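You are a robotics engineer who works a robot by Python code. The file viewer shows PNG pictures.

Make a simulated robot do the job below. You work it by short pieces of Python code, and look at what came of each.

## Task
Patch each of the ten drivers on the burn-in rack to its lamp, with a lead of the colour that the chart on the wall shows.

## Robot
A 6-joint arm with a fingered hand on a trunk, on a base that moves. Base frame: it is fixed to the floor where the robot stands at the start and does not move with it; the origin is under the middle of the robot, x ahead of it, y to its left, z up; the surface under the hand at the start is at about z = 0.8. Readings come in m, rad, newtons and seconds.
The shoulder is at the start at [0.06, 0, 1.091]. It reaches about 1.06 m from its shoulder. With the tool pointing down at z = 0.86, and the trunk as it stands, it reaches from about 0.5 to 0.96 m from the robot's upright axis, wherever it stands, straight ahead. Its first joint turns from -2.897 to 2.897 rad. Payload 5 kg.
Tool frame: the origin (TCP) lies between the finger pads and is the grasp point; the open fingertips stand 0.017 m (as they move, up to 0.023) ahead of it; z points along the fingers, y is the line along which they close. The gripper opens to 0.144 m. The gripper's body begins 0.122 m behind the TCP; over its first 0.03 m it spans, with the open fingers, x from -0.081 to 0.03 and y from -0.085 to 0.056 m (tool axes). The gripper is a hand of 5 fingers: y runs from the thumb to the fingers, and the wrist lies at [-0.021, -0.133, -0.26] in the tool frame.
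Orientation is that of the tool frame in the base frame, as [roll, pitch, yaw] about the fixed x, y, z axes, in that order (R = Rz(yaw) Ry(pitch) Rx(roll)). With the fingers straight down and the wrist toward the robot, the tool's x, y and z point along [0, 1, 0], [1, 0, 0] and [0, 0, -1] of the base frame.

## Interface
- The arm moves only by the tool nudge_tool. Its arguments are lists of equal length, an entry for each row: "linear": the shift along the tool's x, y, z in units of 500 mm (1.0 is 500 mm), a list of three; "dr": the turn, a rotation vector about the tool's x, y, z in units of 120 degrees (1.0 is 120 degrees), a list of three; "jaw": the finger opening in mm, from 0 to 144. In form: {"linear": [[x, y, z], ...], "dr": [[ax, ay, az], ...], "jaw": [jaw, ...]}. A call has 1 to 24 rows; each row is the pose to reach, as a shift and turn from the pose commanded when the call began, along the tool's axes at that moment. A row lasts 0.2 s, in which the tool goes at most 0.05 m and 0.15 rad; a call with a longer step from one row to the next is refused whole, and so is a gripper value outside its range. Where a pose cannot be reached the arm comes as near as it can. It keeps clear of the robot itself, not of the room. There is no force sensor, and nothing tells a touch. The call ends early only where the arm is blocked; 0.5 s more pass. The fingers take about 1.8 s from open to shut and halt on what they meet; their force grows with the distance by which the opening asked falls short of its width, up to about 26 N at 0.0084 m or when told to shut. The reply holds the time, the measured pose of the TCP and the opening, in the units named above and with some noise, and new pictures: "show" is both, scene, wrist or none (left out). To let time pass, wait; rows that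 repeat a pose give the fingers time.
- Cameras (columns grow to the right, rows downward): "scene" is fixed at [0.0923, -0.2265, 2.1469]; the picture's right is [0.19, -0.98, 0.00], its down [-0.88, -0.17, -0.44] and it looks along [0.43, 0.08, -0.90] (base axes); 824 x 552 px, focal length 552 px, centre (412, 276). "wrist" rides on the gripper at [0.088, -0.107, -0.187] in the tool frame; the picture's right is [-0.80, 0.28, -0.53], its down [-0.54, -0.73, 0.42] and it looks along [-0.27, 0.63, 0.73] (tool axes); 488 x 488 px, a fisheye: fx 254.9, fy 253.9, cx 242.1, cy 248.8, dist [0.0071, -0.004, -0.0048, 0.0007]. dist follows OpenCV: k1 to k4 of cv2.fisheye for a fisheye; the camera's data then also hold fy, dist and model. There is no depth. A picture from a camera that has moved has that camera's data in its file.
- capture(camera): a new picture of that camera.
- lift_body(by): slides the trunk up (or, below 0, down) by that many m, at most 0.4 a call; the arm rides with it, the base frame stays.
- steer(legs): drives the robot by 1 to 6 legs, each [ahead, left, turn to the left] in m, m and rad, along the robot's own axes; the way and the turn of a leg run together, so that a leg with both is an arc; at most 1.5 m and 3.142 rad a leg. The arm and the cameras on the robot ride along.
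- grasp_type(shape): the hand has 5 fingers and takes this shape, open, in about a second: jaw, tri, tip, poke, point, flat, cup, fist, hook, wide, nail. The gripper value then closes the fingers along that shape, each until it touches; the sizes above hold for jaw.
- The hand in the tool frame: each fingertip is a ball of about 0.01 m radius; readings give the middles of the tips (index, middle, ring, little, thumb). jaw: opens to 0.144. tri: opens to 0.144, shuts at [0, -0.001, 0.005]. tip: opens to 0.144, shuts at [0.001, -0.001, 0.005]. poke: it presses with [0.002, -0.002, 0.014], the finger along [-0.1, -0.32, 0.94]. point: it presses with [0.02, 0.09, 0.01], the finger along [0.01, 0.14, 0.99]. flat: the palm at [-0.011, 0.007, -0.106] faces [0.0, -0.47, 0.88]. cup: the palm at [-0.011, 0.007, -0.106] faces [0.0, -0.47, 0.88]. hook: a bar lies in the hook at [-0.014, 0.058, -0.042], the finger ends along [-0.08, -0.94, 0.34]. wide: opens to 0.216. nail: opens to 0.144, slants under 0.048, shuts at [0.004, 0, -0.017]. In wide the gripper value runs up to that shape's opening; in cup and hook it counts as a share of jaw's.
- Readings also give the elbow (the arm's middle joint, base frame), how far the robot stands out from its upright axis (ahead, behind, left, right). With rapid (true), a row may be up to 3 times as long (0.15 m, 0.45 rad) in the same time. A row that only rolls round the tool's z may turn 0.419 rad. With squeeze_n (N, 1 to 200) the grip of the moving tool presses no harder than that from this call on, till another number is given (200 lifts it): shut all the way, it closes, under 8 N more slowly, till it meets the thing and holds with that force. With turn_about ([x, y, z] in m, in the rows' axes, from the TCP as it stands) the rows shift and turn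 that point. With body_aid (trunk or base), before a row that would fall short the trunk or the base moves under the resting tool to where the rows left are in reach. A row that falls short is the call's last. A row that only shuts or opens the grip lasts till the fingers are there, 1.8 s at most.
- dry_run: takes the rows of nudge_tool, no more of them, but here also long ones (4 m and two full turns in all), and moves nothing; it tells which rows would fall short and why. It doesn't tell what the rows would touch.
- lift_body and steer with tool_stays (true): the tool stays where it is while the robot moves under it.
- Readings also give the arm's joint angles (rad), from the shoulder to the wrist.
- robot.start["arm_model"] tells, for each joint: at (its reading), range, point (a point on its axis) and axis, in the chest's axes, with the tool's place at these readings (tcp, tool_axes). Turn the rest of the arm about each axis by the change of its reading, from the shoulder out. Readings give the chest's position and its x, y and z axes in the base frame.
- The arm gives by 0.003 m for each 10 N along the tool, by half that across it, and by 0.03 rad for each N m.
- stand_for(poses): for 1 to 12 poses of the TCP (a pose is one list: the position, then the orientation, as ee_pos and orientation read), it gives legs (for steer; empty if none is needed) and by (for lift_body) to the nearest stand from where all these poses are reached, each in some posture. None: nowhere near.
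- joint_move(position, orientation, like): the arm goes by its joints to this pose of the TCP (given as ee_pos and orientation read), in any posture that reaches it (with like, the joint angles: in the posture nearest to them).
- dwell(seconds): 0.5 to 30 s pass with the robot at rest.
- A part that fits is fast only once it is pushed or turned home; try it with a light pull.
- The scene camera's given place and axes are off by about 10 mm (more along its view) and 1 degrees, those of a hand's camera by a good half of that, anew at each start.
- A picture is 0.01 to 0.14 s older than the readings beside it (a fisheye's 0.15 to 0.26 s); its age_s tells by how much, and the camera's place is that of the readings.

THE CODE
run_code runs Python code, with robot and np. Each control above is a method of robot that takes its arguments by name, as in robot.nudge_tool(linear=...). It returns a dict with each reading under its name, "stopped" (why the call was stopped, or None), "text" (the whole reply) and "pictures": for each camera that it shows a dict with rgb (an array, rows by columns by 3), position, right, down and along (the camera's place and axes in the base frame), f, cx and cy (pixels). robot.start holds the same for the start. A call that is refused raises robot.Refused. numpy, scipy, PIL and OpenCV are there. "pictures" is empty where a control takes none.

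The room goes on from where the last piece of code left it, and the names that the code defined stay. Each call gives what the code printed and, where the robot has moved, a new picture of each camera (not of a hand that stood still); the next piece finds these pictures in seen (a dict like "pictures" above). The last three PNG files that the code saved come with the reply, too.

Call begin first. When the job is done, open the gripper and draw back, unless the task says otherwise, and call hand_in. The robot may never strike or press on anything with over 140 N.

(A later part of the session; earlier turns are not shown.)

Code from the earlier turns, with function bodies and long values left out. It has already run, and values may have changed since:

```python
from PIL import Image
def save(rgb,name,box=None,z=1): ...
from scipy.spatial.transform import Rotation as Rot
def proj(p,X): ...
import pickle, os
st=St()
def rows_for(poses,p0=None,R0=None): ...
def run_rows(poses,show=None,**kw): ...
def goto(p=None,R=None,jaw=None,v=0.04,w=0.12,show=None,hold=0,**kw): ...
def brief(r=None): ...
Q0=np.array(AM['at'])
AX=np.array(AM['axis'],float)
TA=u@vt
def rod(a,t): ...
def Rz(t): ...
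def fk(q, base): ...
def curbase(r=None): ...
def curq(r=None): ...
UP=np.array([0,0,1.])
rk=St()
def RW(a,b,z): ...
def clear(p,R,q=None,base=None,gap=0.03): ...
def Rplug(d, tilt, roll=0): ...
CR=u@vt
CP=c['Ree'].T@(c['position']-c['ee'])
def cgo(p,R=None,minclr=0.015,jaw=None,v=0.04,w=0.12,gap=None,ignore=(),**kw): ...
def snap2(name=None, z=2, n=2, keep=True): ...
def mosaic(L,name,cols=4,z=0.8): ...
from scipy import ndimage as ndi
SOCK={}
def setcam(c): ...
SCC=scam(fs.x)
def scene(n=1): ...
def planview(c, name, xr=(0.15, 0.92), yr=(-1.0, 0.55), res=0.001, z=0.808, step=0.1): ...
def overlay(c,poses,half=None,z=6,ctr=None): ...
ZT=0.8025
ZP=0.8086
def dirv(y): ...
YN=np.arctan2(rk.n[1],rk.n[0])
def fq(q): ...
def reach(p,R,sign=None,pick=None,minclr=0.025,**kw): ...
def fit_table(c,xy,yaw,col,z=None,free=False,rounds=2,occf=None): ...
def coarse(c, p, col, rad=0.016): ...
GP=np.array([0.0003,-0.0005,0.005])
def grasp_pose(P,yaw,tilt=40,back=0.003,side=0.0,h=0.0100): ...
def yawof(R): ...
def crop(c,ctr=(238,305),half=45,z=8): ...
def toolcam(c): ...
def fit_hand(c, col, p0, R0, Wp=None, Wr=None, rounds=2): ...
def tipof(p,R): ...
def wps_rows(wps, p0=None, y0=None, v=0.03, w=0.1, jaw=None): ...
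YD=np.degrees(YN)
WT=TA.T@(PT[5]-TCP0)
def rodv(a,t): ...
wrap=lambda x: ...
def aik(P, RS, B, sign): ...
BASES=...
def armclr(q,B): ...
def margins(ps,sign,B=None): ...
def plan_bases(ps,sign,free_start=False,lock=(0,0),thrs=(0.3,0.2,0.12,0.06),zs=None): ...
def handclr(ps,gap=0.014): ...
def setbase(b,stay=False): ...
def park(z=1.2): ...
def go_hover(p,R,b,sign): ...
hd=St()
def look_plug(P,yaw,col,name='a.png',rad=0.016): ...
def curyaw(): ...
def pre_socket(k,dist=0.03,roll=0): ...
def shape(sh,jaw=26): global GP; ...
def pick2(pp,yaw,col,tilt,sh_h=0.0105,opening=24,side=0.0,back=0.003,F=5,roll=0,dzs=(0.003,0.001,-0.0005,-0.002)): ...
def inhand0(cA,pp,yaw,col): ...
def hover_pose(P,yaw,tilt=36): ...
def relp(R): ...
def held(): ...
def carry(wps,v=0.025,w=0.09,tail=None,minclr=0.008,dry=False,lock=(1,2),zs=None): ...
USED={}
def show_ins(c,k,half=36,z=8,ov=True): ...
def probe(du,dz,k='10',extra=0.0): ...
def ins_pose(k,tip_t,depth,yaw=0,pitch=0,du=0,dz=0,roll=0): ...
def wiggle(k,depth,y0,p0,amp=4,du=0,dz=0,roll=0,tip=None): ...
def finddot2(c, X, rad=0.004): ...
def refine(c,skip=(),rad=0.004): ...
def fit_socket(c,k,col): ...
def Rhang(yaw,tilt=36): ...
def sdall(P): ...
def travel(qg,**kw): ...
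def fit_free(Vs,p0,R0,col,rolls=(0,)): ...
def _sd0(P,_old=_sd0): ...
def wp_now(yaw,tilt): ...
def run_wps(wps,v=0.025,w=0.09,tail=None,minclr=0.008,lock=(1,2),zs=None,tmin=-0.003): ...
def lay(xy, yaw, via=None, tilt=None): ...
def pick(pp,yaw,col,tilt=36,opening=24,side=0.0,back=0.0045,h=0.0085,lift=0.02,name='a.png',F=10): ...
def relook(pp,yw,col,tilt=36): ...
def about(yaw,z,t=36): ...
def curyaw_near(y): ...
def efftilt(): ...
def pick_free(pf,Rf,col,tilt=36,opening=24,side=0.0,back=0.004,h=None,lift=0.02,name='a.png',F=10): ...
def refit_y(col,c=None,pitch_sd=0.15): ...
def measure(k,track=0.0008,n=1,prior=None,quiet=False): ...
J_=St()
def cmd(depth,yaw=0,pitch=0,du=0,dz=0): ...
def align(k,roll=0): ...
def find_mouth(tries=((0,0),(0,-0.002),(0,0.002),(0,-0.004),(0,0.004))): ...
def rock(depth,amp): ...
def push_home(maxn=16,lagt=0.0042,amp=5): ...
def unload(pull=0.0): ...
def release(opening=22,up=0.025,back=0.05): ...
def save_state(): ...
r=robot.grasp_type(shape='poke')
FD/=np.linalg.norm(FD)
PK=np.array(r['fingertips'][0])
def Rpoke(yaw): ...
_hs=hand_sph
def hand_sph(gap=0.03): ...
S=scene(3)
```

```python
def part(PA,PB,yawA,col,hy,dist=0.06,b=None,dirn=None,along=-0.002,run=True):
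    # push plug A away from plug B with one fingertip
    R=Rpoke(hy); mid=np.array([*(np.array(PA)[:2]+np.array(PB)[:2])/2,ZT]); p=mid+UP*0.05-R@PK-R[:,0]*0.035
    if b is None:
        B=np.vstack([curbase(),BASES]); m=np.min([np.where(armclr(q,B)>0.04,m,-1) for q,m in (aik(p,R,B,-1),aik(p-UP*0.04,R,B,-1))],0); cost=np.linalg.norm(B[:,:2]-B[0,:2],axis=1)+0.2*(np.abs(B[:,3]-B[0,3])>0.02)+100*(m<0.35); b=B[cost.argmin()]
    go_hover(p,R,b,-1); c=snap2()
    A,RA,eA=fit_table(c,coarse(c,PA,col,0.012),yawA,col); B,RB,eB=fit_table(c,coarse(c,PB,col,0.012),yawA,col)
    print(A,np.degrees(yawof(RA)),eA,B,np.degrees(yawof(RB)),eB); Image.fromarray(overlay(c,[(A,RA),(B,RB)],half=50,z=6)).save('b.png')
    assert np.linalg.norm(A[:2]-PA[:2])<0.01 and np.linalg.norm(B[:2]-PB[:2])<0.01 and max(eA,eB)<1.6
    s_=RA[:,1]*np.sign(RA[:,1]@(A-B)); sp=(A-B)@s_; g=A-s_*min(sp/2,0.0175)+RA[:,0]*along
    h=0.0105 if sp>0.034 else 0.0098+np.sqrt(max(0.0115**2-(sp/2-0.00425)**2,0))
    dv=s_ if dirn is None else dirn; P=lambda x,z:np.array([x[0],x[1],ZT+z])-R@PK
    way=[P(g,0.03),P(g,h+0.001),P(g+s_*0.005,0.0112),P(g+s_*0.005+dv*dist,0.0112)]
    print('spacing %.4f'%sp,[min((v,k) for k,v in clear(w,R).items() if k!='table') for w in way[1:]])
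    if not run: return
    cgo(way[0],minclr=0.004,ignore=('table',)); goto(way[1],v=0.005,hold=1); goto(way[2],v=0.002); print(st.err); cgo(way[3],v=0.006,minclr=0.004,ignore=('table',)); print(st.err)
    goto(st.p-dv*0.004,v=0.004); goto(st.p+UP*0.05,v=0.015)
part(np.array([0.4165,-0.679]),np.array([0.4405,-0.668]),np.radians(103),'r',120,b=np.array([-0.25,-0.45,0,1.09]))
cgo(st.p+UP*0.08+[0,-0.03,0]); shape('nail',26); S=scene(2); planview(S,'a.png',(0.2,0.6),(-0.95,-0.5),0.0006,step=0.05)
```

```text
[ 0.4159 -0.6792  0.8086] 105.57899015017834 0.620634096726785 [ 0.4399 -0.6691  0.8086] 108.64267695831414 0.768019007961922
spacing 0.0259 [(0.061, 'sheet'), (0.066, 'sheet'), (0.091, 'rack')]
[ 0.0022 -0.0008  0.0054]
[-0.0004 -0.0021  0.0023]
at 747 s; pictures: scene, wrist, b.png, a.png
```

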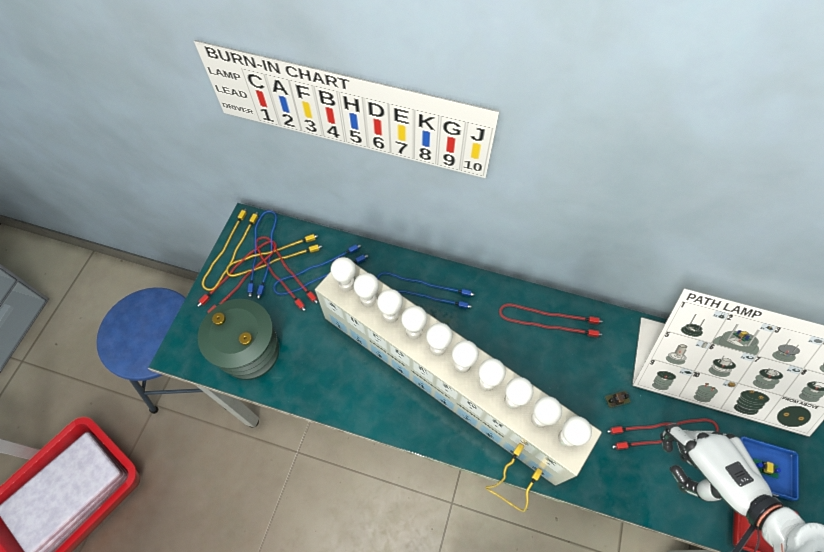

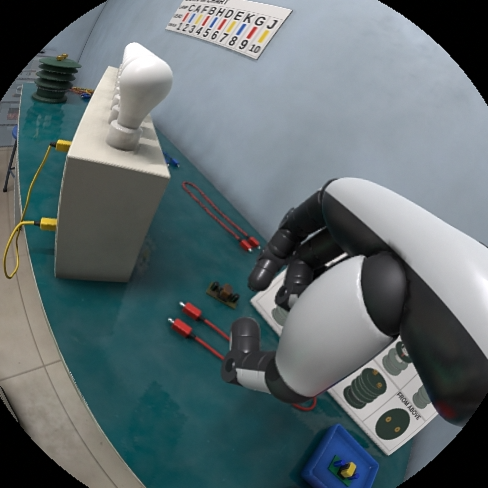

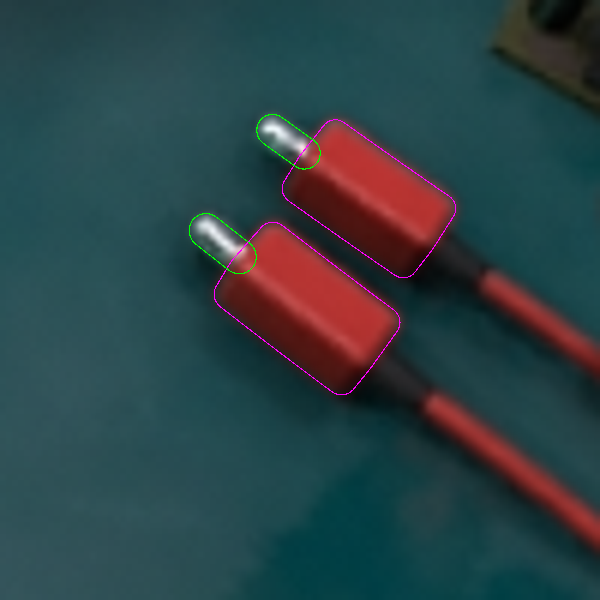

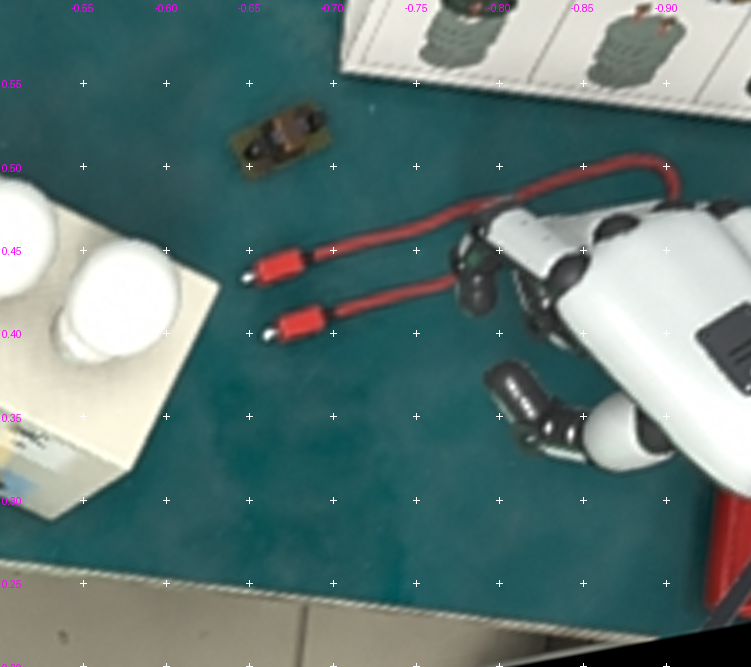

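```python
def poke_shape():
    r=robot.grasp_type(shape='poke'); st.last=r; st.jaw=144; st.shape='poke'
def part(PA,PB,yawA,col,hy,dist=0.06,b=None,dirn=None,along=-0.002,h=0.012):
    R=Rpoke(hy); mid=np.array([*(np.array(PA)[:2]+np.array(PB)[:2])/2,ZT]); p=mid+UP*0.05-R@PK-R[:,0]*0.035
    if b is None:
        B=np.vstack([curbase(),BASES]); m=np.min([np.where(armclr(q,B)>0.04,m,-1) for q,m in (aik(p,R,B,-1),aik(p-UP*0.04,R,B,-1))],0); cost=np.linalg.norm(B[:,:2]-B[0,:2],axis=1)+0.2*(np.abs(B[:,3]-B[0,3])>0.02)+100*(m<0.35); b=B[cost.argmin()]
    go_hover(p,R,b,-1); c=snap2()
    A,RA,eA=fit_table(c,coarse(c,PA,col,0.012),yawA,col); B,RB,eB=fit_table(c,coarse(c,PB,col,0.012),yawA,col)
    print(A,np.degrees(yawof(RA)),eA,B,np.degrees(yawof(RB)),eB); IM=[overlay(c,[(A,RA),(B,RB)],half=50,z=4)]
    assert np.linalg.norm(A[:2]-PA[:2])<0.01 and np.linalg.norm(B[:2]-PB[:2])<0.01 and max(eA,eB)<1.6
    s_=RA[:,1]*np.sign(RA[:,1]@(A-B)); sp=(A-B)@s_; g=A-s_*min(sp/2,0.0185)+RA[:,0]*along
    dv=s_ if dirn is None else dirn; P=lambda x,z:np.array([x[0],x[1],ZT+z])-R@PK
    cgo(P(g,0.03),minclr=0.004,ignore=('table',)); goto(P(g,h),v=0.004,hold=1); print('down',st.err); IM.append(crop(snap2(n=1),(232,295),half=50,z=4))
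    for f_ in (0.4,1):
        cgo(P(g+s_*0.004+dv*dist*f_,h),v=0.006,minclr=0.004,ignore=('table',)); print(st.err); IM.append(crop(snap2(n=1),(232,295),half=50,z=4))
    goto(st.p-dv*0.004,v=0.004); goto(st.p+UP*0.05,v=0.015); mosaic(IM,'b.png',cols=4,z=1)
poke_shape()
part(np.array([0.406,-0.682]),np.array([0.4405,-0.668]),np.radians(103),'r',120,b=curbase(),dist=0.065)
```

```text
[ 0.4059 -0.6822  0.8086] 108.46912527158369 0.6504402805858208 [ 0.4396 -0.6695  0.8086] 108.33567195905287 0.681902073663673
down [-0.0002 -0.002   0.0021]
[-0.001  -0.      0.0012]
[ 0.0007 -0.001   0.0007]
at 761 s; pictures: scene, wrist, b.png
```

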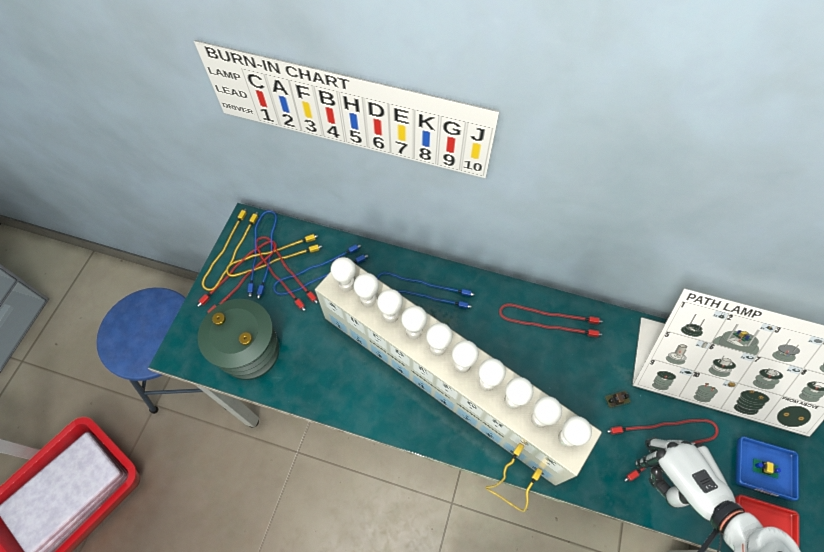

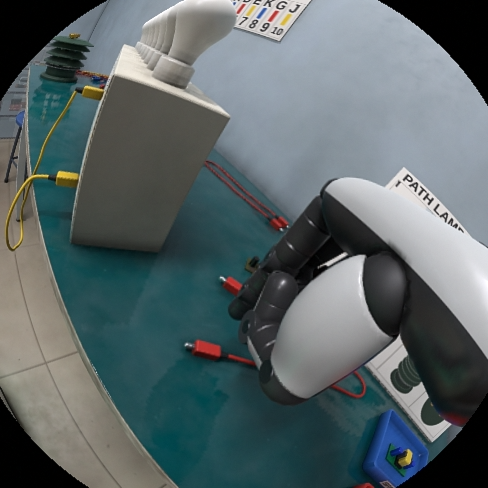

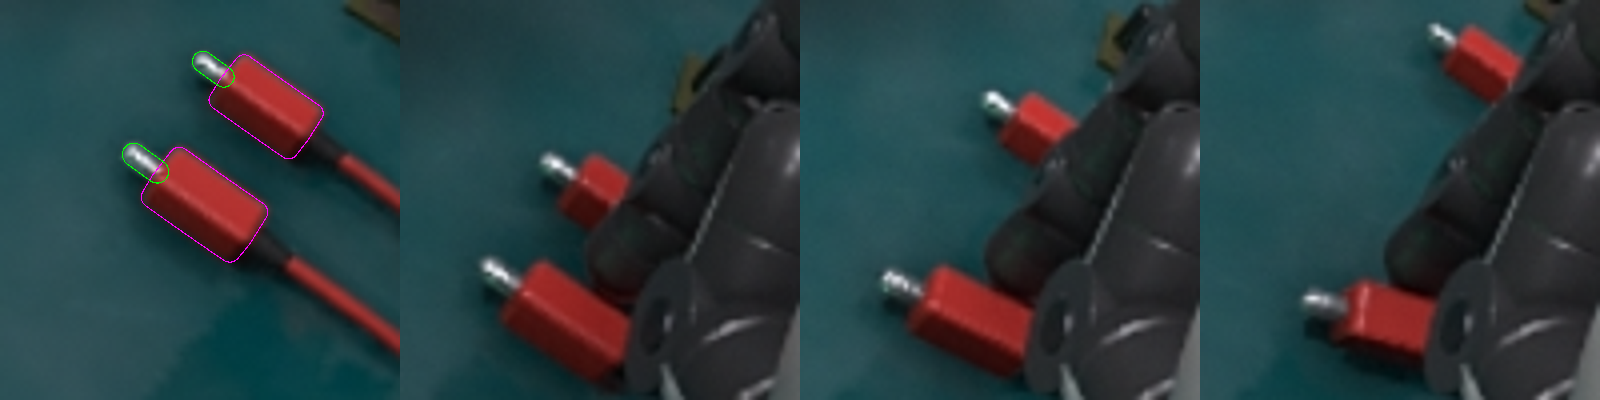

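```python
def scene_plug(P,col,yaw0=None,rad=0.03,S=None):
    # place and heading of a plug from the fixed camera
    S=S or scene(2); xy=coarse(S,P,col,rad); best=None
    for y in ([yaw0] if yaw0 is not None else np.arange(0,6.2,np.pi/4)):
        p,R,e=fit_table(S,xy,y,col)
        if best is None or e<best[2]: best=(p,R,e)
    p,R,e=best; g=S['rgb'].astype(float).min(2); val=lambda X:ndi.map_coordinates(g,proj(S,X)[::-1].reshape(2,1),order=1)[0]
    if yaw0 is None and val(p-R[:,0]*0.019)>val(p+R[:,0]*0.019): R=R@Rz(np.pi)
    print('scene:',p,'yaw %.0f'%np.degrees(yawof(R)),'fit %.2f'%e); return p,yawof(R)
def stand_for_grasp(P,yaw,tilt=36,sign=-1,mm=0.3,extra=()):
    p,R=grasp_pose(P,yaw,tilt); h=hover_pose(P,yaw,tilt)[0]; B=np.vstack([curbase(),BASES])
    m=np.min([np.where(armclr(q,B)>0.035,m,-1) for q,m in [aik(x,R,B,sign) for x in (p,h,p+UP*0.12)]+[aik(x,Rx,B,sign) for x,Rx in extra]],0)
    cost=np.linalg.norm(B[:,:2]-B[0,:2],axis=1)+0.2*(np.abs(B[:,3]-B[0,3])>0.02)+3*np.clip(mm-m,0,None)+100*(m<0.08); k=cost.argmin(); print('stand',B[k],m[k].round(2),{a:b for a,b in clear(p,R).items() if b<0.06}); assert m[k]>0.08
    return B[k]
def approach(P,yaw,col,tilt=36,sign=-1):
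    b=stand_for_grasp(P,yaw,tilt,sign); go_hover(*hover_pose(P,yaw,tilt),b,sign); pp,yw,e=look_plug(P,yaw,col)
    if abs(wrap(yw-yaw))>0.2 or np.linalg.norm(pp[:2]-P[:2])>0.008: pp,yw,e=relook(pp,yw,col,tilt)
    return pp,yw,e
P_,y_=scene_plug(np.array([0.34,-0.70]),'r',np.radians(135))
cgo(st.p+UP*0.05); shape('nail',26)
pp,yw,e=approach(P_,y_,'r'); assert e<1.0
pick(pp,yw,'r',F=14)
```

```text
scene: [ 0.342  -0.7051  0.8086] yaw 130 fit 0.50
stand [-0.2471 -0.4516  0.0017  1.0912] 0.32 {'table': -0.0}
plug [ 0.3438 -0.7091  0.8086] yaw 129.7 fit 0.60 moved [ 0.0018 -0.004 ]
in hand [ 0.0054 -0.0028 -0.0109] [-3.5  2.5 -0.8] fit 0.93 balls in plug axes [-0.0043 -0.0163  0.0021] [-0.0068  0.0142  0.0043]
zerr 0.0012 gap 0.0086 0.0081 lifted [ 0.0052 -0.0027 -0.0107] [-4.5  2.2  1.4] fit 1.02 tip [ 0.0204 -0.0031  0.0012]
at 777 s; pictures: scene, wrist, a.png
```

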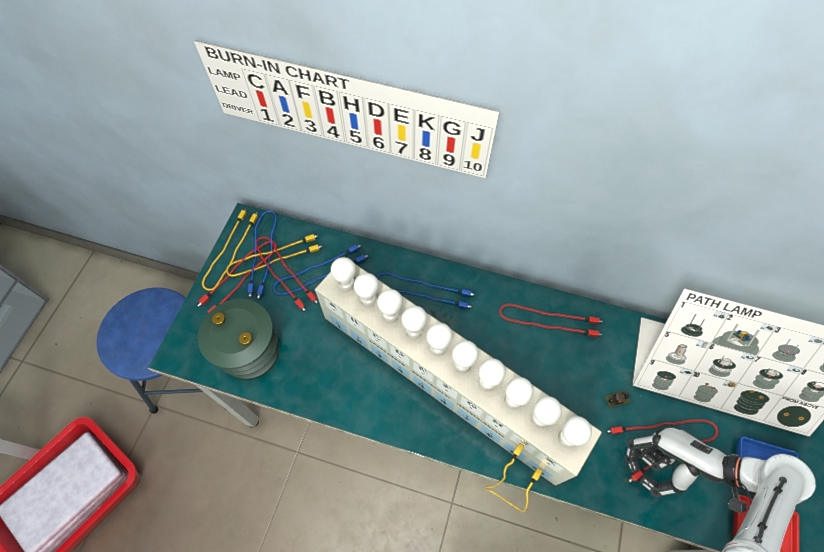

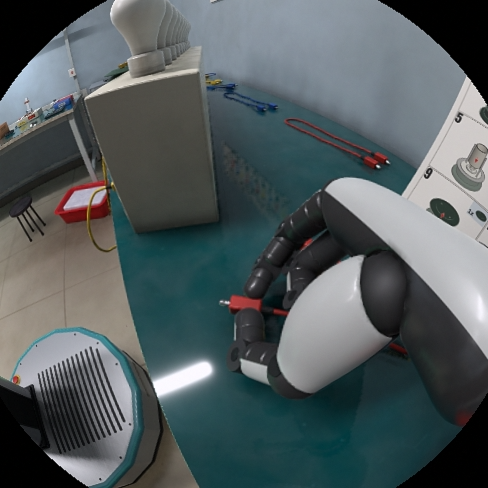

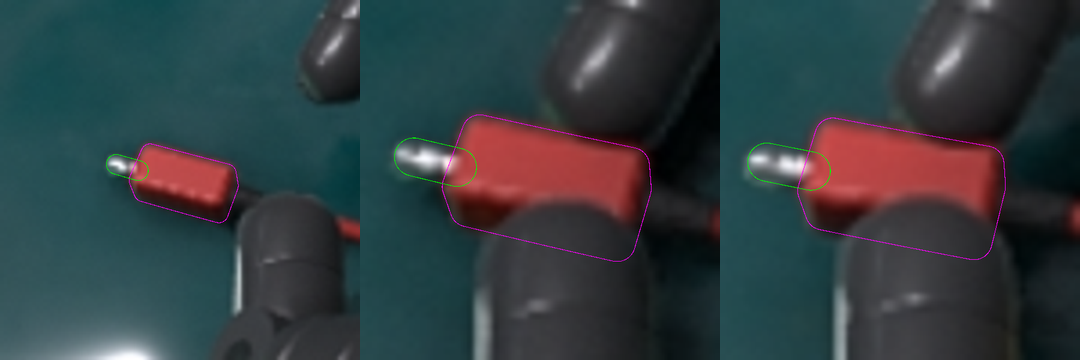

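```python
def check_grip(name='a.png'):
    c=snap2(n=1); held(); p,R,e=fit_hand(c,hd.col,hd.p,hd.R,np.array([hd.R[:,0]/0.002,hd.R[:,1]/0.0005,hd.R[:,2]/0.001]),np.array([1/0.08,1/0.08,1/0.08]))
    print('grip: shift',(1000*hd.R.T@(p-hd.p)).round(1),'turn',np.degrees(Rot.from_matrix(hd.R.T@R).as_rotvec()).round(1),'fit %.2f'%e,'gap',c['gap'])
    if name: mosaic([hd.ims[-1],overlay(toolcam(c),[(p,R)],half=30,z=10)],name,cols=2,z=0.6)
    return c
y0=curyaw_near(130)
run_wps([wp_now(y0,36),([0.32,-0.72,0.95],120,36),([0.31,-0.70,1.33],100,36)],v=0.03); c=check_grip()
```

```text
plan None 18 {'table': 0.045, 'rack': 0.105, 'lamps': 0.146, 'plamp': 0.855, 'wall': 0.074, 'sheet': 0.084}
Traceback (most recent call last):
  File "code86", line 8, in <module>
    run_wps([wp_now(y0,36),([0.32,-0.72,0.95],120,36),([0.31,-0.70,1.33],100,36)],v=0.03); c=check_grip()
    ~~~~~~~^^^^^^^^^^^^^^^^^^^^^^^^^^^^^^^^^^^^^^^^^^^^^^^^^^^^^^^^^^^^^^^^^^^^^^^^^^^^^^
  File "code71", line 7, in run_wps
    if pl is None or min(v_ for k,v_ in hc.items() if k!='table')<minclr or hc['table']<tmin: raise RuntimeError('no safe plan')
                                                                                              ^^^^^^^^^^^^^^^^^^^^^^^^^^^^^^^^^^
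RuntimeError: no safe plan
at 777 s; pictures: none, as the robot has not moved
```

```python
ps=wps_rows([wp_now(y0,36),([0.32,-0.72,0.95],120,36,0),([0.31,-0.70,1.33],100,36,0)],v=0.03); Ms,Qs=margins(ps,-1,np.vstack([curbase(),BASES]))
print(Ms[:,0].round(2)); print([fq(q) for q in Qs[::3,0]]); k=Ms.min(0).argmax(); print(Ms[:,k].round(2),np.vstack([curbase(),BASES])[k]); print(Ms.max(1).round(2))
print(plan_bases(ps,-1,lock=(0,1)))
```

```text
[ 0.65  0.64  0.61  0.58  0.54  0.5   0.45  0.39  0.33  0.27  0.2   0.13  0.05 -0.03 -0.12 -0.07  0.04  0.15]
['[0.74 1.11 1.00 -1.80 -1.88 2.35]', '[0.78 0.92 1.14 -1.77 -1.89 2.42]', '[0.80 0.76 1.19 -1.72 -1.93 2.56]', '[0.81 0.63 1.19 -1.66 -2.00 2.74]', '[0.83 0.54 1.11 -1.59 -2.08 2.95]', '[0.83 0.50 0.96 -1.49 -2.20 -3.07]']
[0.79 0.75 0.71 0.68 0.65 0.63 0.62 0.61 0.6  0.61 0.62 0.56 0.48 0.39 0.31 0.22 0.13 0.03] [-0.1  -0.55  0.    1.16]
[0.98 0.99 0.97 0.94 0.94 0.89 0.84 0.8  0.77 0.7  0.66 0.58 0.51 0.42 0.32 0.31 0.3  0.36]
None
at 777 s; pictures: none, as the robot has not moved
```

```python
def try_ways(cands,v=0.03,w=0.09,minclr=0.02,tail=None,sign=None,lock=(0,1)):
    out=[]; sign=sign or np.sign(curq()[5])
    for i,wps in enumerate(cands):
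        ps=wps_rows([tuple(x)+(0,)*(4-len(x)) for x in wps],v=v,w=w); hc=handclr(ps[::2]); mc=min(v_ for k,v_ in hc.items() if k!='table')
        if mc<minclr: print(i,'clearance',hc); continue
        ext=[(t,ps[-1][1],0) for t in (tail or [])]; pl=plan_bases(ps+ext,sign,lock=(lock[0],lock[1]+len(ext)))
        if pl: out.append((pl[0],i))
    out.sort(); print(out); return cands[out[0][1]]
w_=try_ways([[wp_now(y0,36),([0.32,-0.72,0.95],ym,36),([0.31,-0.70,1.33],ye,te)] for ym,ye in ((120,100),(100,60),(90,30),(80,0)) for te in (36,15)])
print(w_); run_wps(w_,v=0.03); c=check_grip(); brief()
```

```text
[(1.94, 1), (3.18, 3)]
[(array([ 0.3423, -0.7066,  0.8153]), np.float64(129.699212959305), 36, 0), ([0.32, -0.72, 0.95], 120, 36), ([0.31, -0.7, 1.33], 100, 15)]
plan ((1.94, 0.3), [(0, array([-0.1 , -0.45,  0.  ,  1.16]))]) 18 {'table': 0.045, 'rack': 0.105, 'lamps': 0.146, 'plamp': 0.855, 'wall': 0.074, 'sheet': 0.084}
  tool moved by [-0.0007 -0.0012  0.0021] base [-0.1007 -0.4506  0.0002  1.1584]
grip: shift [ 1.1 -0.3 -0.3] turn [ 1.8 -5.8 -2. ] fit 1.27 gap 0.0071
t 788.4 pos [ 0.3102 -0.6998  1.3288] ori [-3.14, -0.261, 1.746] gap 0.0071 q [0.99, -0.051, 0.0, 1.566, -1.843, -1.901, 2.693] chest [-0.1025, -0.4492, 1.1588]
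at 789 s; pictures: scene, wrist, a.png
```

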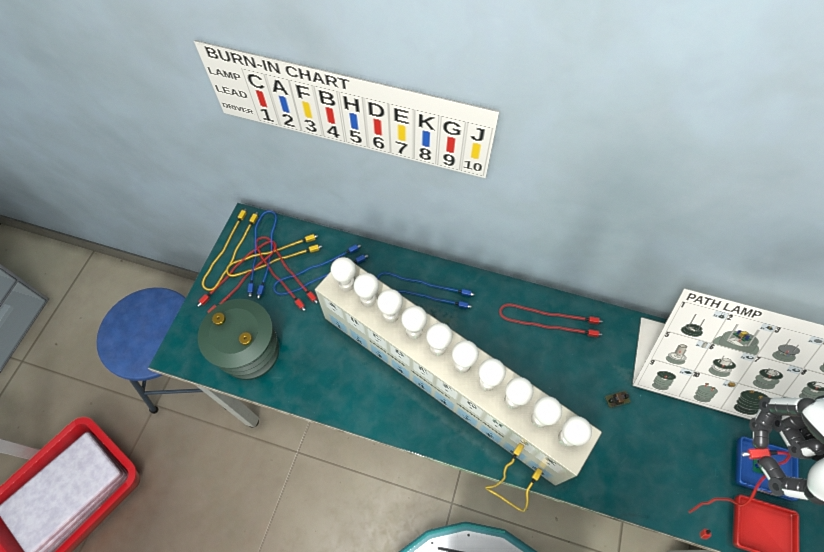

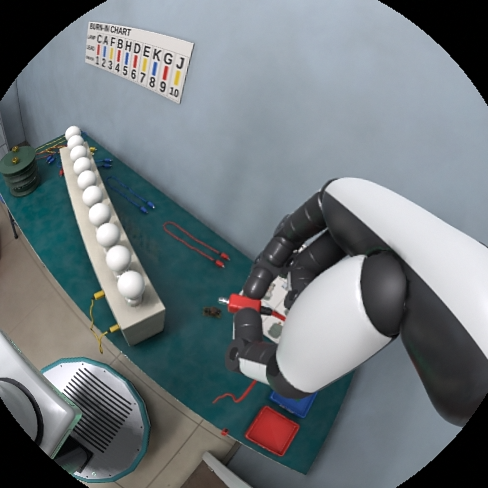

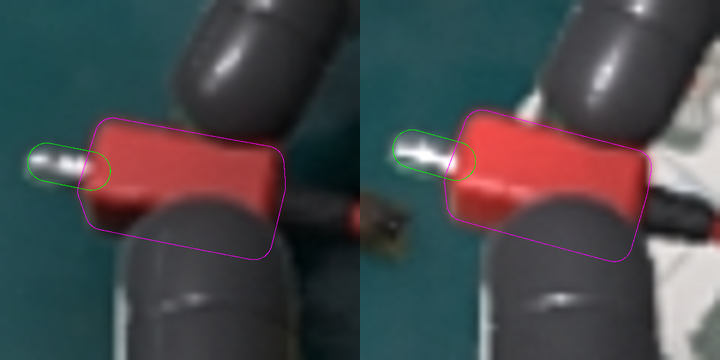

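```python
goto(jaw=0,hold=2,squeeze_n=200); S1=scene(1); c1=snap2(n=1); S2=scene(1); c2=snap2(n=1)
mosaic([crop(seen['scene'],(730,500),half=52,z=5),crop(S1,(730,500),half=52,z=5),crop(S2,(730,500),half=52,z=5),crop(seen['wrist'],(235,405),half=52,z=5),crop(c1,(235,405),half=52,z=5),crop(c2,(235,405),half=52,z=5)],'a.png',cols=3,z=1)
```

```text
at 796 s; pictures: scene, wrist, a.png
```

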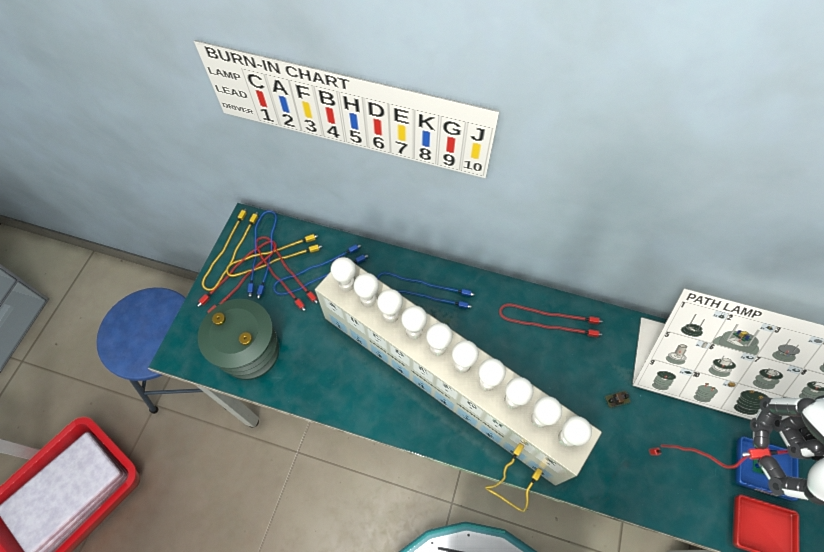

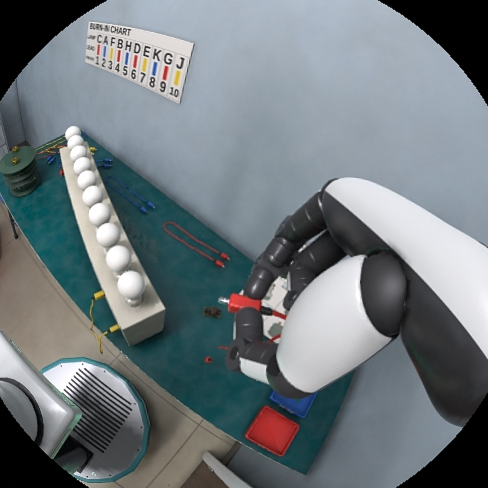

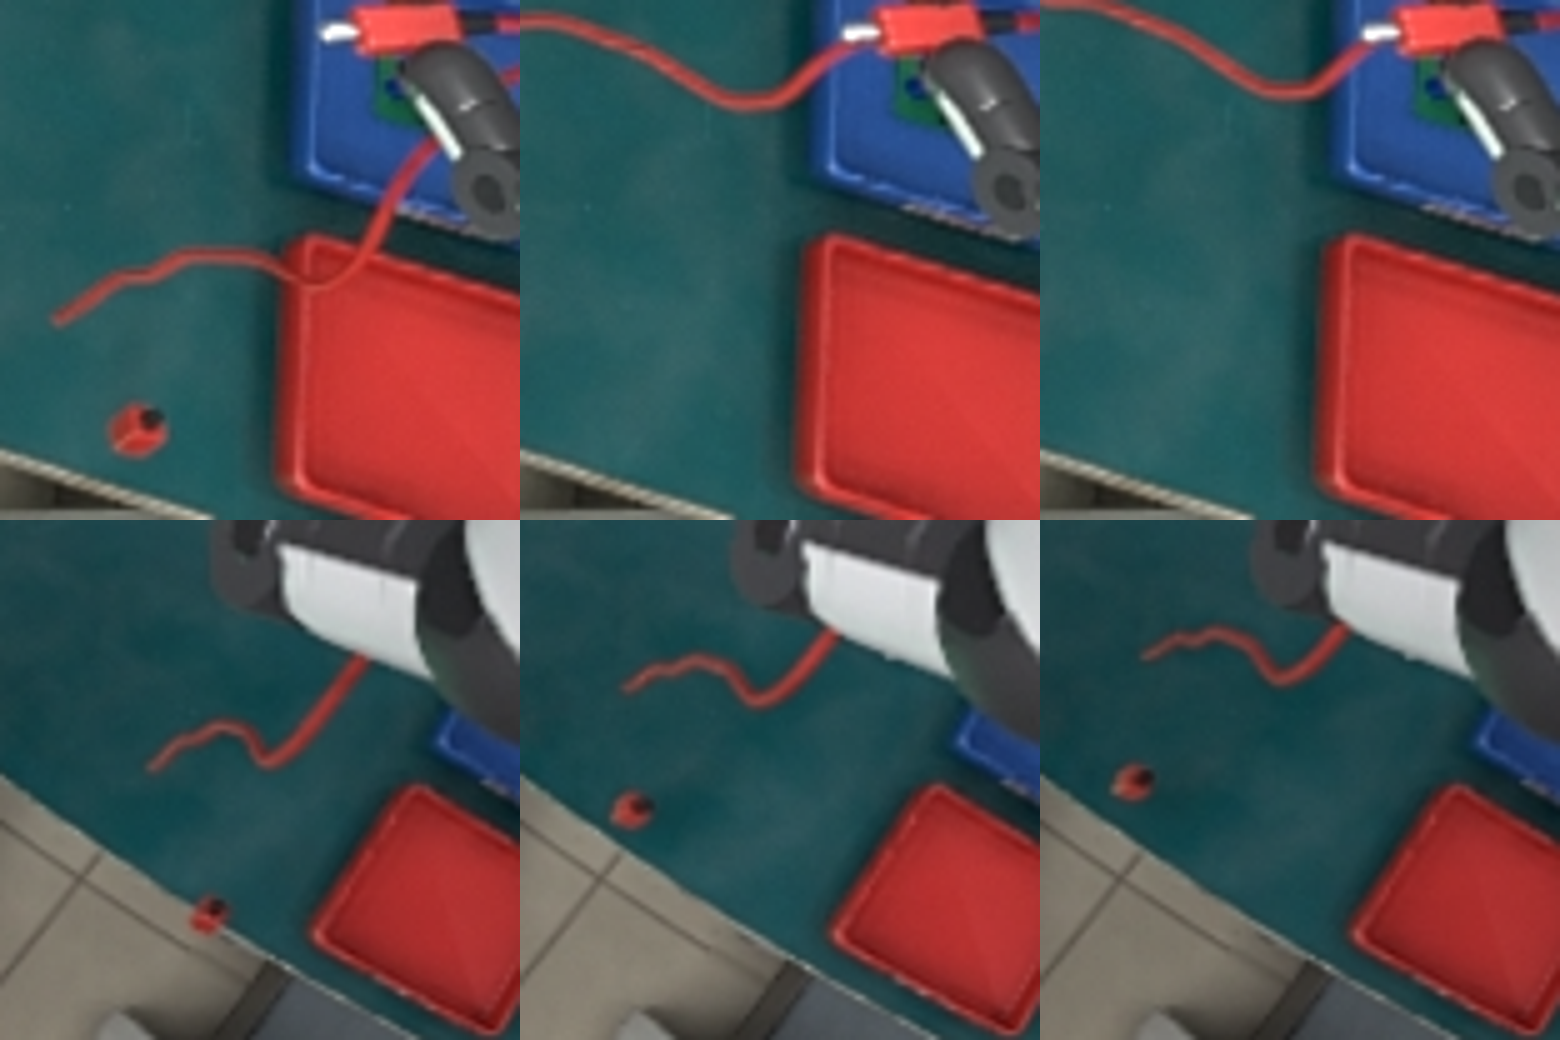

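```python
from scipy.spatial.transform import Slerp
def smooth_run(ps,smax=10.5,peak=0.62):
    P=np.array([st.p]+[p for p,R,j in ps]); RS=Rot.from_matrix([st.R]+[R for p,R,j in ps]); j=ps[-1][2]
    ds=np.maximum(np.linalg.norm(np.diff(P,axis=0),axis=1)/0.045,(RS[:-1].inv()*RS[1:]).magnitude()/0.135)+1e-6; S=np.r_[0,np.cumsum(ds)]; sl=Slerp(S,RS)
    nc=int(np.ceil(S[-1]/smax))
    for k in range(nc):
        s0,s1=S[-1]*k/nc,S[-1]*(k+1)/nc; m=int(np.ceil((s1-s0)/peak)); v=np.convolve(np.ones(max(m,3)),np.ones(7))[:24]; t=np.clip(s0+(s1-s0)*np.cumsum(v)/v.sum(),0,S[-1])
        run_rows([(np.array([np.interp(x,S,P[:,i]) for i in range(3)]),sl(x).as_matrix(),j) for x in t])
        if st.jaw==0: held()
def run_wps(wps,v=0.025,w=0.09,tail=None,minclr=0.008,lock=(0,1),zs=None,tmin=-0.003,smooth=False):
    ps=wps_rows([tuple(x)+(0,)*(4-len(x)) for x in wps],v=v,w=w); ext=[(t,ps[-1][1],0) for t in (tail or [])]
    pl=plan_bases(ps+ext,np.sign(curq()[5]),lock=(lock[0],lock[1]+len(ext)),zs=zs); hc=handclr(ps); print('plan',pl and (pl[:2],[(k,b.round(2).tolist()) for k,b in pl[3]]),len(ps),{k:v_ for k,v_ in hc.items() if v_<0.06})
    if pl is None or min(v_ for k,v_ in hc.items() if k!='table')<minclr or hc['table']<tmin: raise RuntimeError('no safe plan')
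    i=0
    for k,b in pl[3]+[(len(ps)-1,None)]:
        if smooth and k+1-i>1: smooth_run(ps[i:k+1]); i=k+1
        while i<k+1:
            j=min(k+1,i+12); run_rows(ps[i:j]); i=j
            if st.jaw==0: held()
        if b is not None: setbase(b,True)
goto(st.p-UP*0.07,v=0.02); robot.dwell(seconds=1.5); c=check_grip(None)
A=wp_now(100,15); pz=st.p[2]
pm=RW(-0.30,-0.21,1.30); pl_=RW(-0.28,-0.20,0.92)
w_=try_ways([[A,([0.30,-0.70,1.32],100,15),([0.13,-0.60,1.32],ym,tm),(pm,ye,te),(pl_,YD,36)] for ym,ye in ((70,20),(90,50),(40,YD)) for tm,te in ((15,20),(25,36))])
run_wps(w_,v=0.03,smooth=True); c=check_grip()
```

```text
grip: shift [ 0.8 -0.1 -0.7] turn [  1.  -10.1   2.4] fit 1.20 gap 0.0072
[(4.86, 2), (5.94, 3)]
plan ((4.86, 0.06), [(9, [-0.05, -0.1, 0.0, 1.16]), (20, [-0.05, 0.3, 0.0, 1.16])]) 43 {}
!! stopped None err [ 0.0609 -0.0348 -0.0005] [0.0021 0.0045 0.0674]
t: 806.7
ee_pos: [0.1909, -0.6348, 1.3195]
orientation: [-3.137, -0.264, 1.637]
finger_gap: 0.0063
shape: nail
fingertips: [[0.0054, 0.0122, -0.0153], [-0.0114, -0.0041, -0.0841], [-0.0365, -0.0055, -0.0928], [-0.0533, -0.007, -0.1016], [0.0032, -0.0146, -0.0186]]
joint angles: [1.21, -0.408, 0.0, 1.913, -1.778, -2.023, 2.681]
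elbow: [-0.0767, -0.3526, 1.4976]
out of reach, approached as far as the arm can: row 11 (row 11: the arm would meet the robot's body; short by 0.017 m and 0.017 rad)
joints allow a turn about the tool's z of: [0.0, -0.873]
trunk travel left (down, up): [-0.568, 0.022]
robot x, y, heading: [-0.1049, -0.4501, -0.003]
stands out: [0.367, 0.319, 0.319, 0.352]
chest position: [-0.1019, -0.4494, 1.1567]
chest axes: [[1.0, 0.0002, 0.0001], [-0.0002, 1.0, 0.0], [-0.0001, 0.0, 1.0]]
Traceback (most recent call last):
  File "code90", line 26, in <module>
    run_wps(w_,v=0.03,smooth=True); c=check_grip()
    ~~~~~~~^^^^^^^^^^^^^^^^^^^^^^^
  File "code90", line 17, in run_wps
    if smooth and k+1-i>1: smooth_run(ps[i:k+1]); i=k+1
                           ~~~~~~~~~~^^^^^^^^^^^
  File "code90", line 9, in smooth_run
    run_rows([(np.array([np.interp(x,S,P[:,i]) for i in range(3)]),sl(x).as_matrix(),j) for x in t])
    ~~~~~~~~^^^^^^^^^^^^^^^^^^^^^^^^^^^^^^^^^^^^^^^^^^^^^^^^^^^^^^^^^^^^^^^^^^^^^^^^^^^^^^^^^^^^^^^^
  File "code3", line 32, in run_rows
    print('!! stopped',r['stopped'],'err',e,ea); print(r['text']); sync(r); raise RuntimeError('move fell short')
                                                                            ^^^^^^^^^^^^^^^^^^^^^^^^^^^^^^^^^^^^^
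RuntimeError: move fell short
at 807 s; pictures: scene, wrist
```

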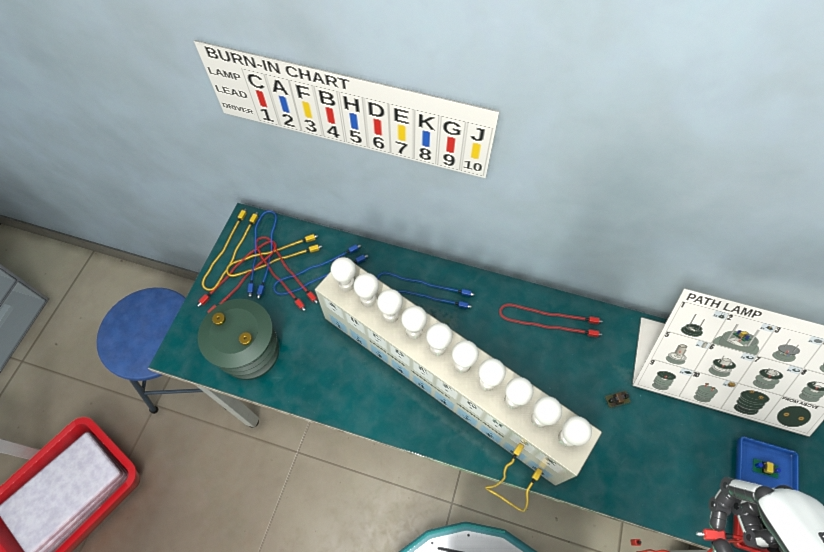

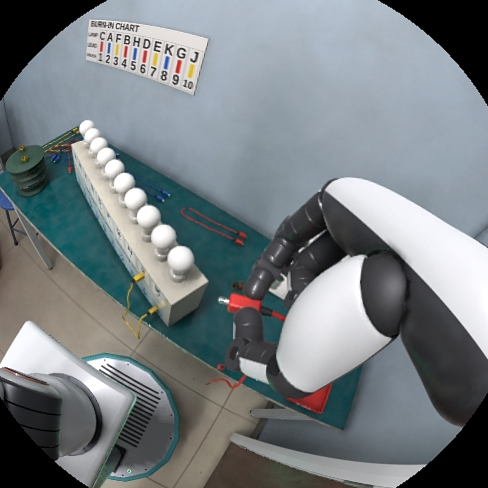

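```python
def camfore(q):
    _,R,pts,_=fk(q,np.array([0,0,0,0.])); C=pts[5]+R@(np.array([0.088,-0.107,-0.187])-WT); a=pts[5]; d=-_[4] if False else (pts[4]-pts[5])/np.linalg.norm(pts[4]-pts[5]); t=max(0,(C-a)@d); return np.linalg.norm(C-a-d*t),t
for q in (curq(),[0.99,-0.051,0,1.566,-1.843,-1.901,2.693],[0.731,1.239,0,0.761,-1.679,-2.152,2.545],[1.35,-0.7,0,2.0,2.08,1.64,-1.78]): print(np.round(camfore(np.array(q)),3))
p,R,pts,_=fk(curq(),curbase()); print('camera',p+R@CP,'wrist',pts[5],'elbow',pts[3],'shoulder',pts[1])
for nm,d,yw_ in (('-x',[-0.03,0,0],0),('+y',[0,0.03,0],0),('+x',[0.03,0,0],0),('yaw-',[0,0,0],-0.14),('yaw+',[0,0,0],0.14),('down',[0,0,-0.04],0)):
    print(nm,robot.dry_run(**rows_for([(st.p+d,Rz(yw_)@st.R,0)]))['text'][:110])
```

```text
[0.07  0.114]
[0.082 0.106]
[0.055 0.122]
[0.095 0.094]
camera [ 0.0925 -0.6051  1.5113] wrist [ 0.0642 -0.7327  1.5632] elbow [-0.0794 -0.352   1.4972] shoulder [-0.0424 -0.4497  1.157 ]
-x would fall short: row 1 (row 1: the arm would meet the robot's body; short by 0.026 m and 0.0 rad; another pos
+y would fall short: row 1 (row 1: the arm would meet the robot's body; short by 0.028 m and 0.0 rad; the last po
+x every row is in reach
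fingertips at the last pose, as now bent (base frame): [[0.234, -0.635, 1.336], [0.222, 
yaw- would fall short: row 1 (row 1: the arm would meet the robot's body; short by 0.0 m and 0.14 rad; the last pos
yaw+ every row is in reach
fingertips at the last pose, as now bent (base frame): [[0.204, -0.633, 1.336], [0.197, 
down would fall short: row 1 (row 1: the arm would meet the robot's body; short by 0.031 m and 0.0 rad; the last po
at 812 s; pictures: scene, wrist
```

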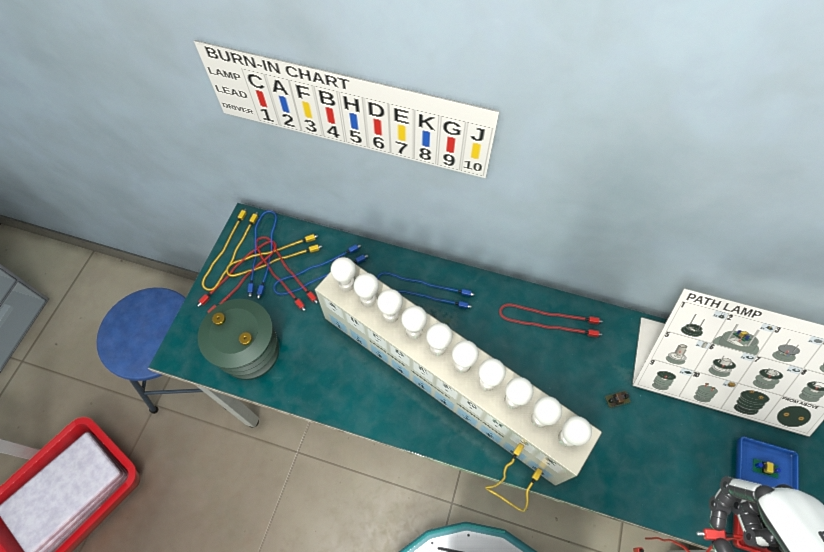

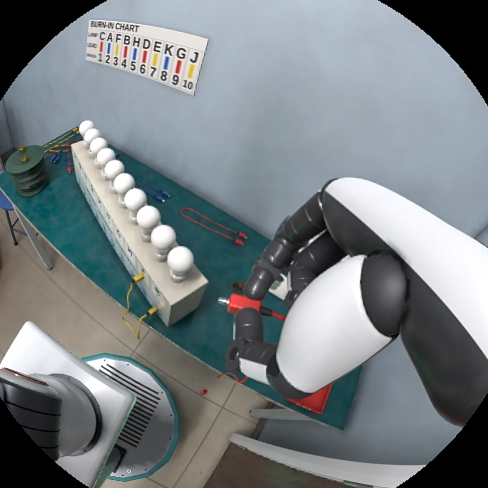

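```python
_aik=aik
_CV=TA@(np.array([0.088,-0.107,-0.187])-WT)
def aik(P,RS,B,sign):
    q,m=_aik(P,RS,B,sign); v=(rodv(AX[5],q[:,5]-Q0[5])@rodv(AX[6],q[:,6]-Q0[6]))@_CV; t=np.maximum(0,-(v@AX[4])); d=np.linalg.norm(v+np.outer(t,AX[4]),axis=1)
    return q,np.minimum(m,(d-0.072)*12)
ALLB=BASES.copy()
def use_bases(xmax=1,ymin=-1,ymax=1):
    global BASES
    BASES=ALLB[(ALLB[:,0]<=xmax+1e-6)&(ALLB[:,1]>=ymin-1e-6)&(ALLB[:,1]<=ymax+1e-6)]
y0=curyaw_near(94); A=wp_now(y0,15)
for b in ([-0.3,-0.45,0,1.16],[-0.4,-0.4,0,1.16],[-0.3,-0.55,0,1.16],[-0.35,-0.3,0,1.16]):
    print(b,aik(st.p,st.R,np.linspace(curbase(),b,8),-1)[1].round(2))
```

```text
[-0.3, -0.45, 0, 1.16] [-0.02  0.08  0.18  0.26  0.25  0.23  0.21  0.19]
[-0.4, -0.4, 0, 1.16] [-0.02  0.12  0.24  0.26  0.23  0.2   0.16  0.11]
[-0.3, -0.55, 0, 1.16] [-0.02  0.1   0.22  0.22  0.18  0.14  0.1   0.06]
[-0.35, -0.3, 0, 1.16] [-0.02  0.08  0.16  0.22  0.26  0.25  0.21  0.16]
at 812 s; pictures: none, as the robot has not moved
```

```python
setbase(np.array([-0.33,-0.40,0,1.157]),True); use_bases(xmax=-0.35)
A=wp_now(y0,15)
w_=try_ways([[A,([0.13,-0.66,1.25],y0,15),([0.11,-0.62,z],y1,t1),([0.13,-0.42,z],y2,36),(RW(-0.27,-0.22,z),y3,36),(RW(-0.26,-0.20,0.92),YD,36)] for z in (1.0,) for y1,y2,y3 in ((80,30,YD),(90,70,30),(50,0,YD),(100,90,60)) for t1 in (36,20)])
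ps=wps_rows([tuple(x)+(0,)*(4-len(x)) for x in w_],v=0.03,w=0.09); pl=plan_bases(ps,-1,lock=(0,1)); print(pl)
if pl[1]>=0.12: run_wps(w_,v=0.03,smooth=True); c=check_grip()
```

```text
tool moved by [ 0.001  -0.0013  0.0006] base [-0.3303 -0.401  -0.0013  1.1586]
[(2.44, 7), (2.47, 6), (2.5, 4), (2.62, 3), (2.63, 2), (2.76, 1), (2.77, 0), (3.1, 5)]
(2.44, 0.12, array([-0.3303, -0.401 , -0.0013,  1.1586]), [(9, array([-0.4 , -0.3 ,  0.  ,  1.16]))])
plan ((2.44, 0.12), [(9, [-0.4, -0.3, 0.0, 1.16])]) 46 {}
  tool moved by [-0.0014 -0.0015 -0.0009] base [-0.4012 -0.3002  0.0003  1.1582]
grip: shift [ 1.1 -1.2  1.1] turn [ 2.4 -2.9 -1.7] fit 1.32 gap 0.0059
at 846 s; pictures: scene, wrist, a.png
```

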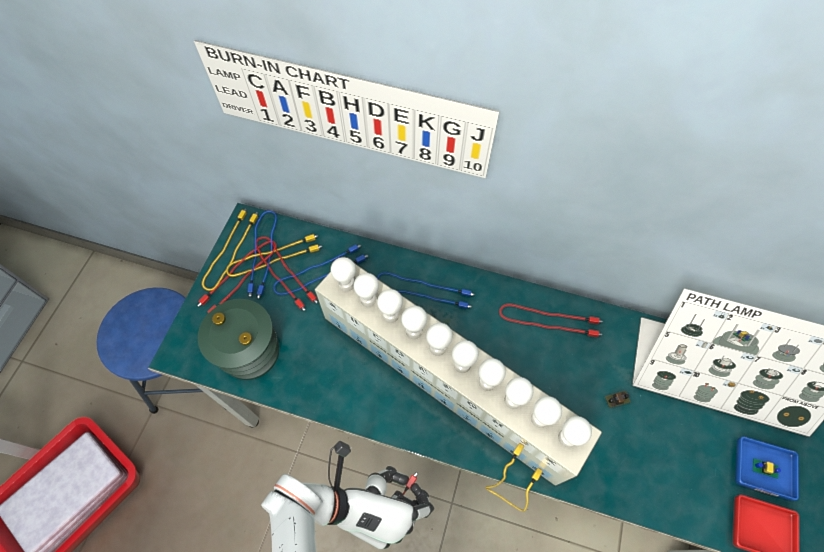

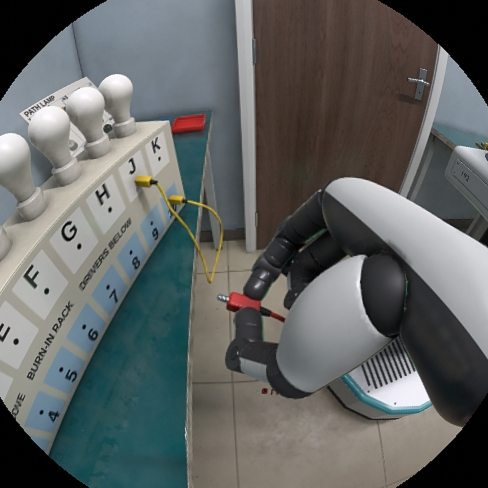

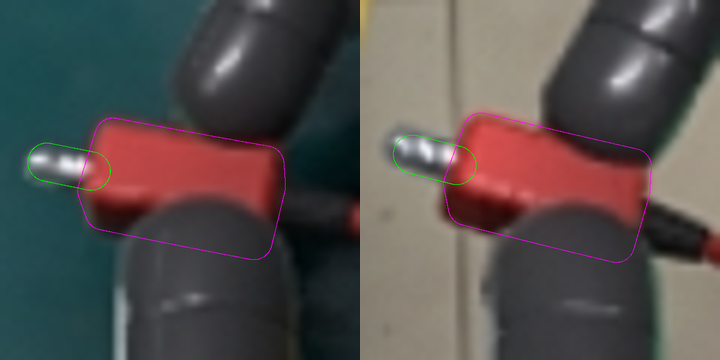

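```python
def reseat(P,yaw,tilt=36,F=200,name='a.png',soft=4):
    R=Rplug(dirv(yaw),tilt); p=np.array([P[0],P[1],ZT+0.0085])-R@GP
    cgo(p+UP*0.012,R,v=0.012,minclr=0.004,ignore=('table',)); goto(jaw=0,hold=2,squeeze_n=soft); goto(p,v=0.002,hold=2); e0=st.err.copy(); held()
    cA=snap2(n=2); e=cA['raw'][0]-st.p
    if e[2]>0.0015: cA['ee']=cA['raw'][0]-e/np.linalg.norm(e)*0.0005; setcam(cA)
    g=cA['ee']+cA['Ree']@GP; pp=np.array([g[0],g[1],ZP])+dirv(yaw)*0.005; ph,Rh=inhand0(cA,pp,yaw,hd.col); hd.tilt=tilt; hd.pg=p.copy()
    goto(jaw=0,hold=2,squeeze_n=12); goto(p+UP*0.006,v=0.003); goto(jaw=0,hold=2,squeeze_n=F); goto(p+UP*0.02,v=0.008); c=snap2(); held()
    hd.p,hd.R,e2=fit_hand(c,hd.col,ph,Rh,np.eye(3)/0.0006,np.array([1/0.05,1/0.03,1/0.1]))
    print('zerr %.4f'%e0[2],'gap',cA['gap'],c['gap'],'lifted',hd.p,relp(hd.R),'fit %.2f'%e2,'tip',tipof(hd.p,hd.R))
    hd.ims=[overlay(toolcam(cA),[(ph,Rh)],half=30,z=10),overlay(toolcam(c),[(hd.p,hd.R)],half=30,z=10)]; mosaic(hd.ims,name,cols=2,z=0.7)
P_=RW(-0.262,-0.06,0); R=Rplug(rk.n,36); p=np.array([P_[0],P_[1],ZT+0.04])-R@GP
run_wps([wp_now(YD,36),(p+UP*0.03-rk.n*0.05,YD,36),(p,YD,36)],smooth=True,tail=[p-UP*0.03,pre_socket('9',0.0)[0]])
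reseat(P_,YN)
```

```text
plan ((0.61, 0.2), []) 8 {'table': 0.031, 'rack': 0.054}
in hand [ 0.0064 -0.0028 -0.0109] [-1.4  0.5  3.5] fit 1.18 balls in plug axes [-0.0054 -0.0141  0.0036] [-0.0057  0.0139  0.0049]
zerr 0.0007 gap 0.0066 0.0055 lifted [ 0.0052 -0.0027 -0.0102] [-5.1  1.8  9.1] fit 1.36 tip [ 0.0202 -0.0057  0.0016]
at 865 s; pictures: scene, wrist, a.png
```

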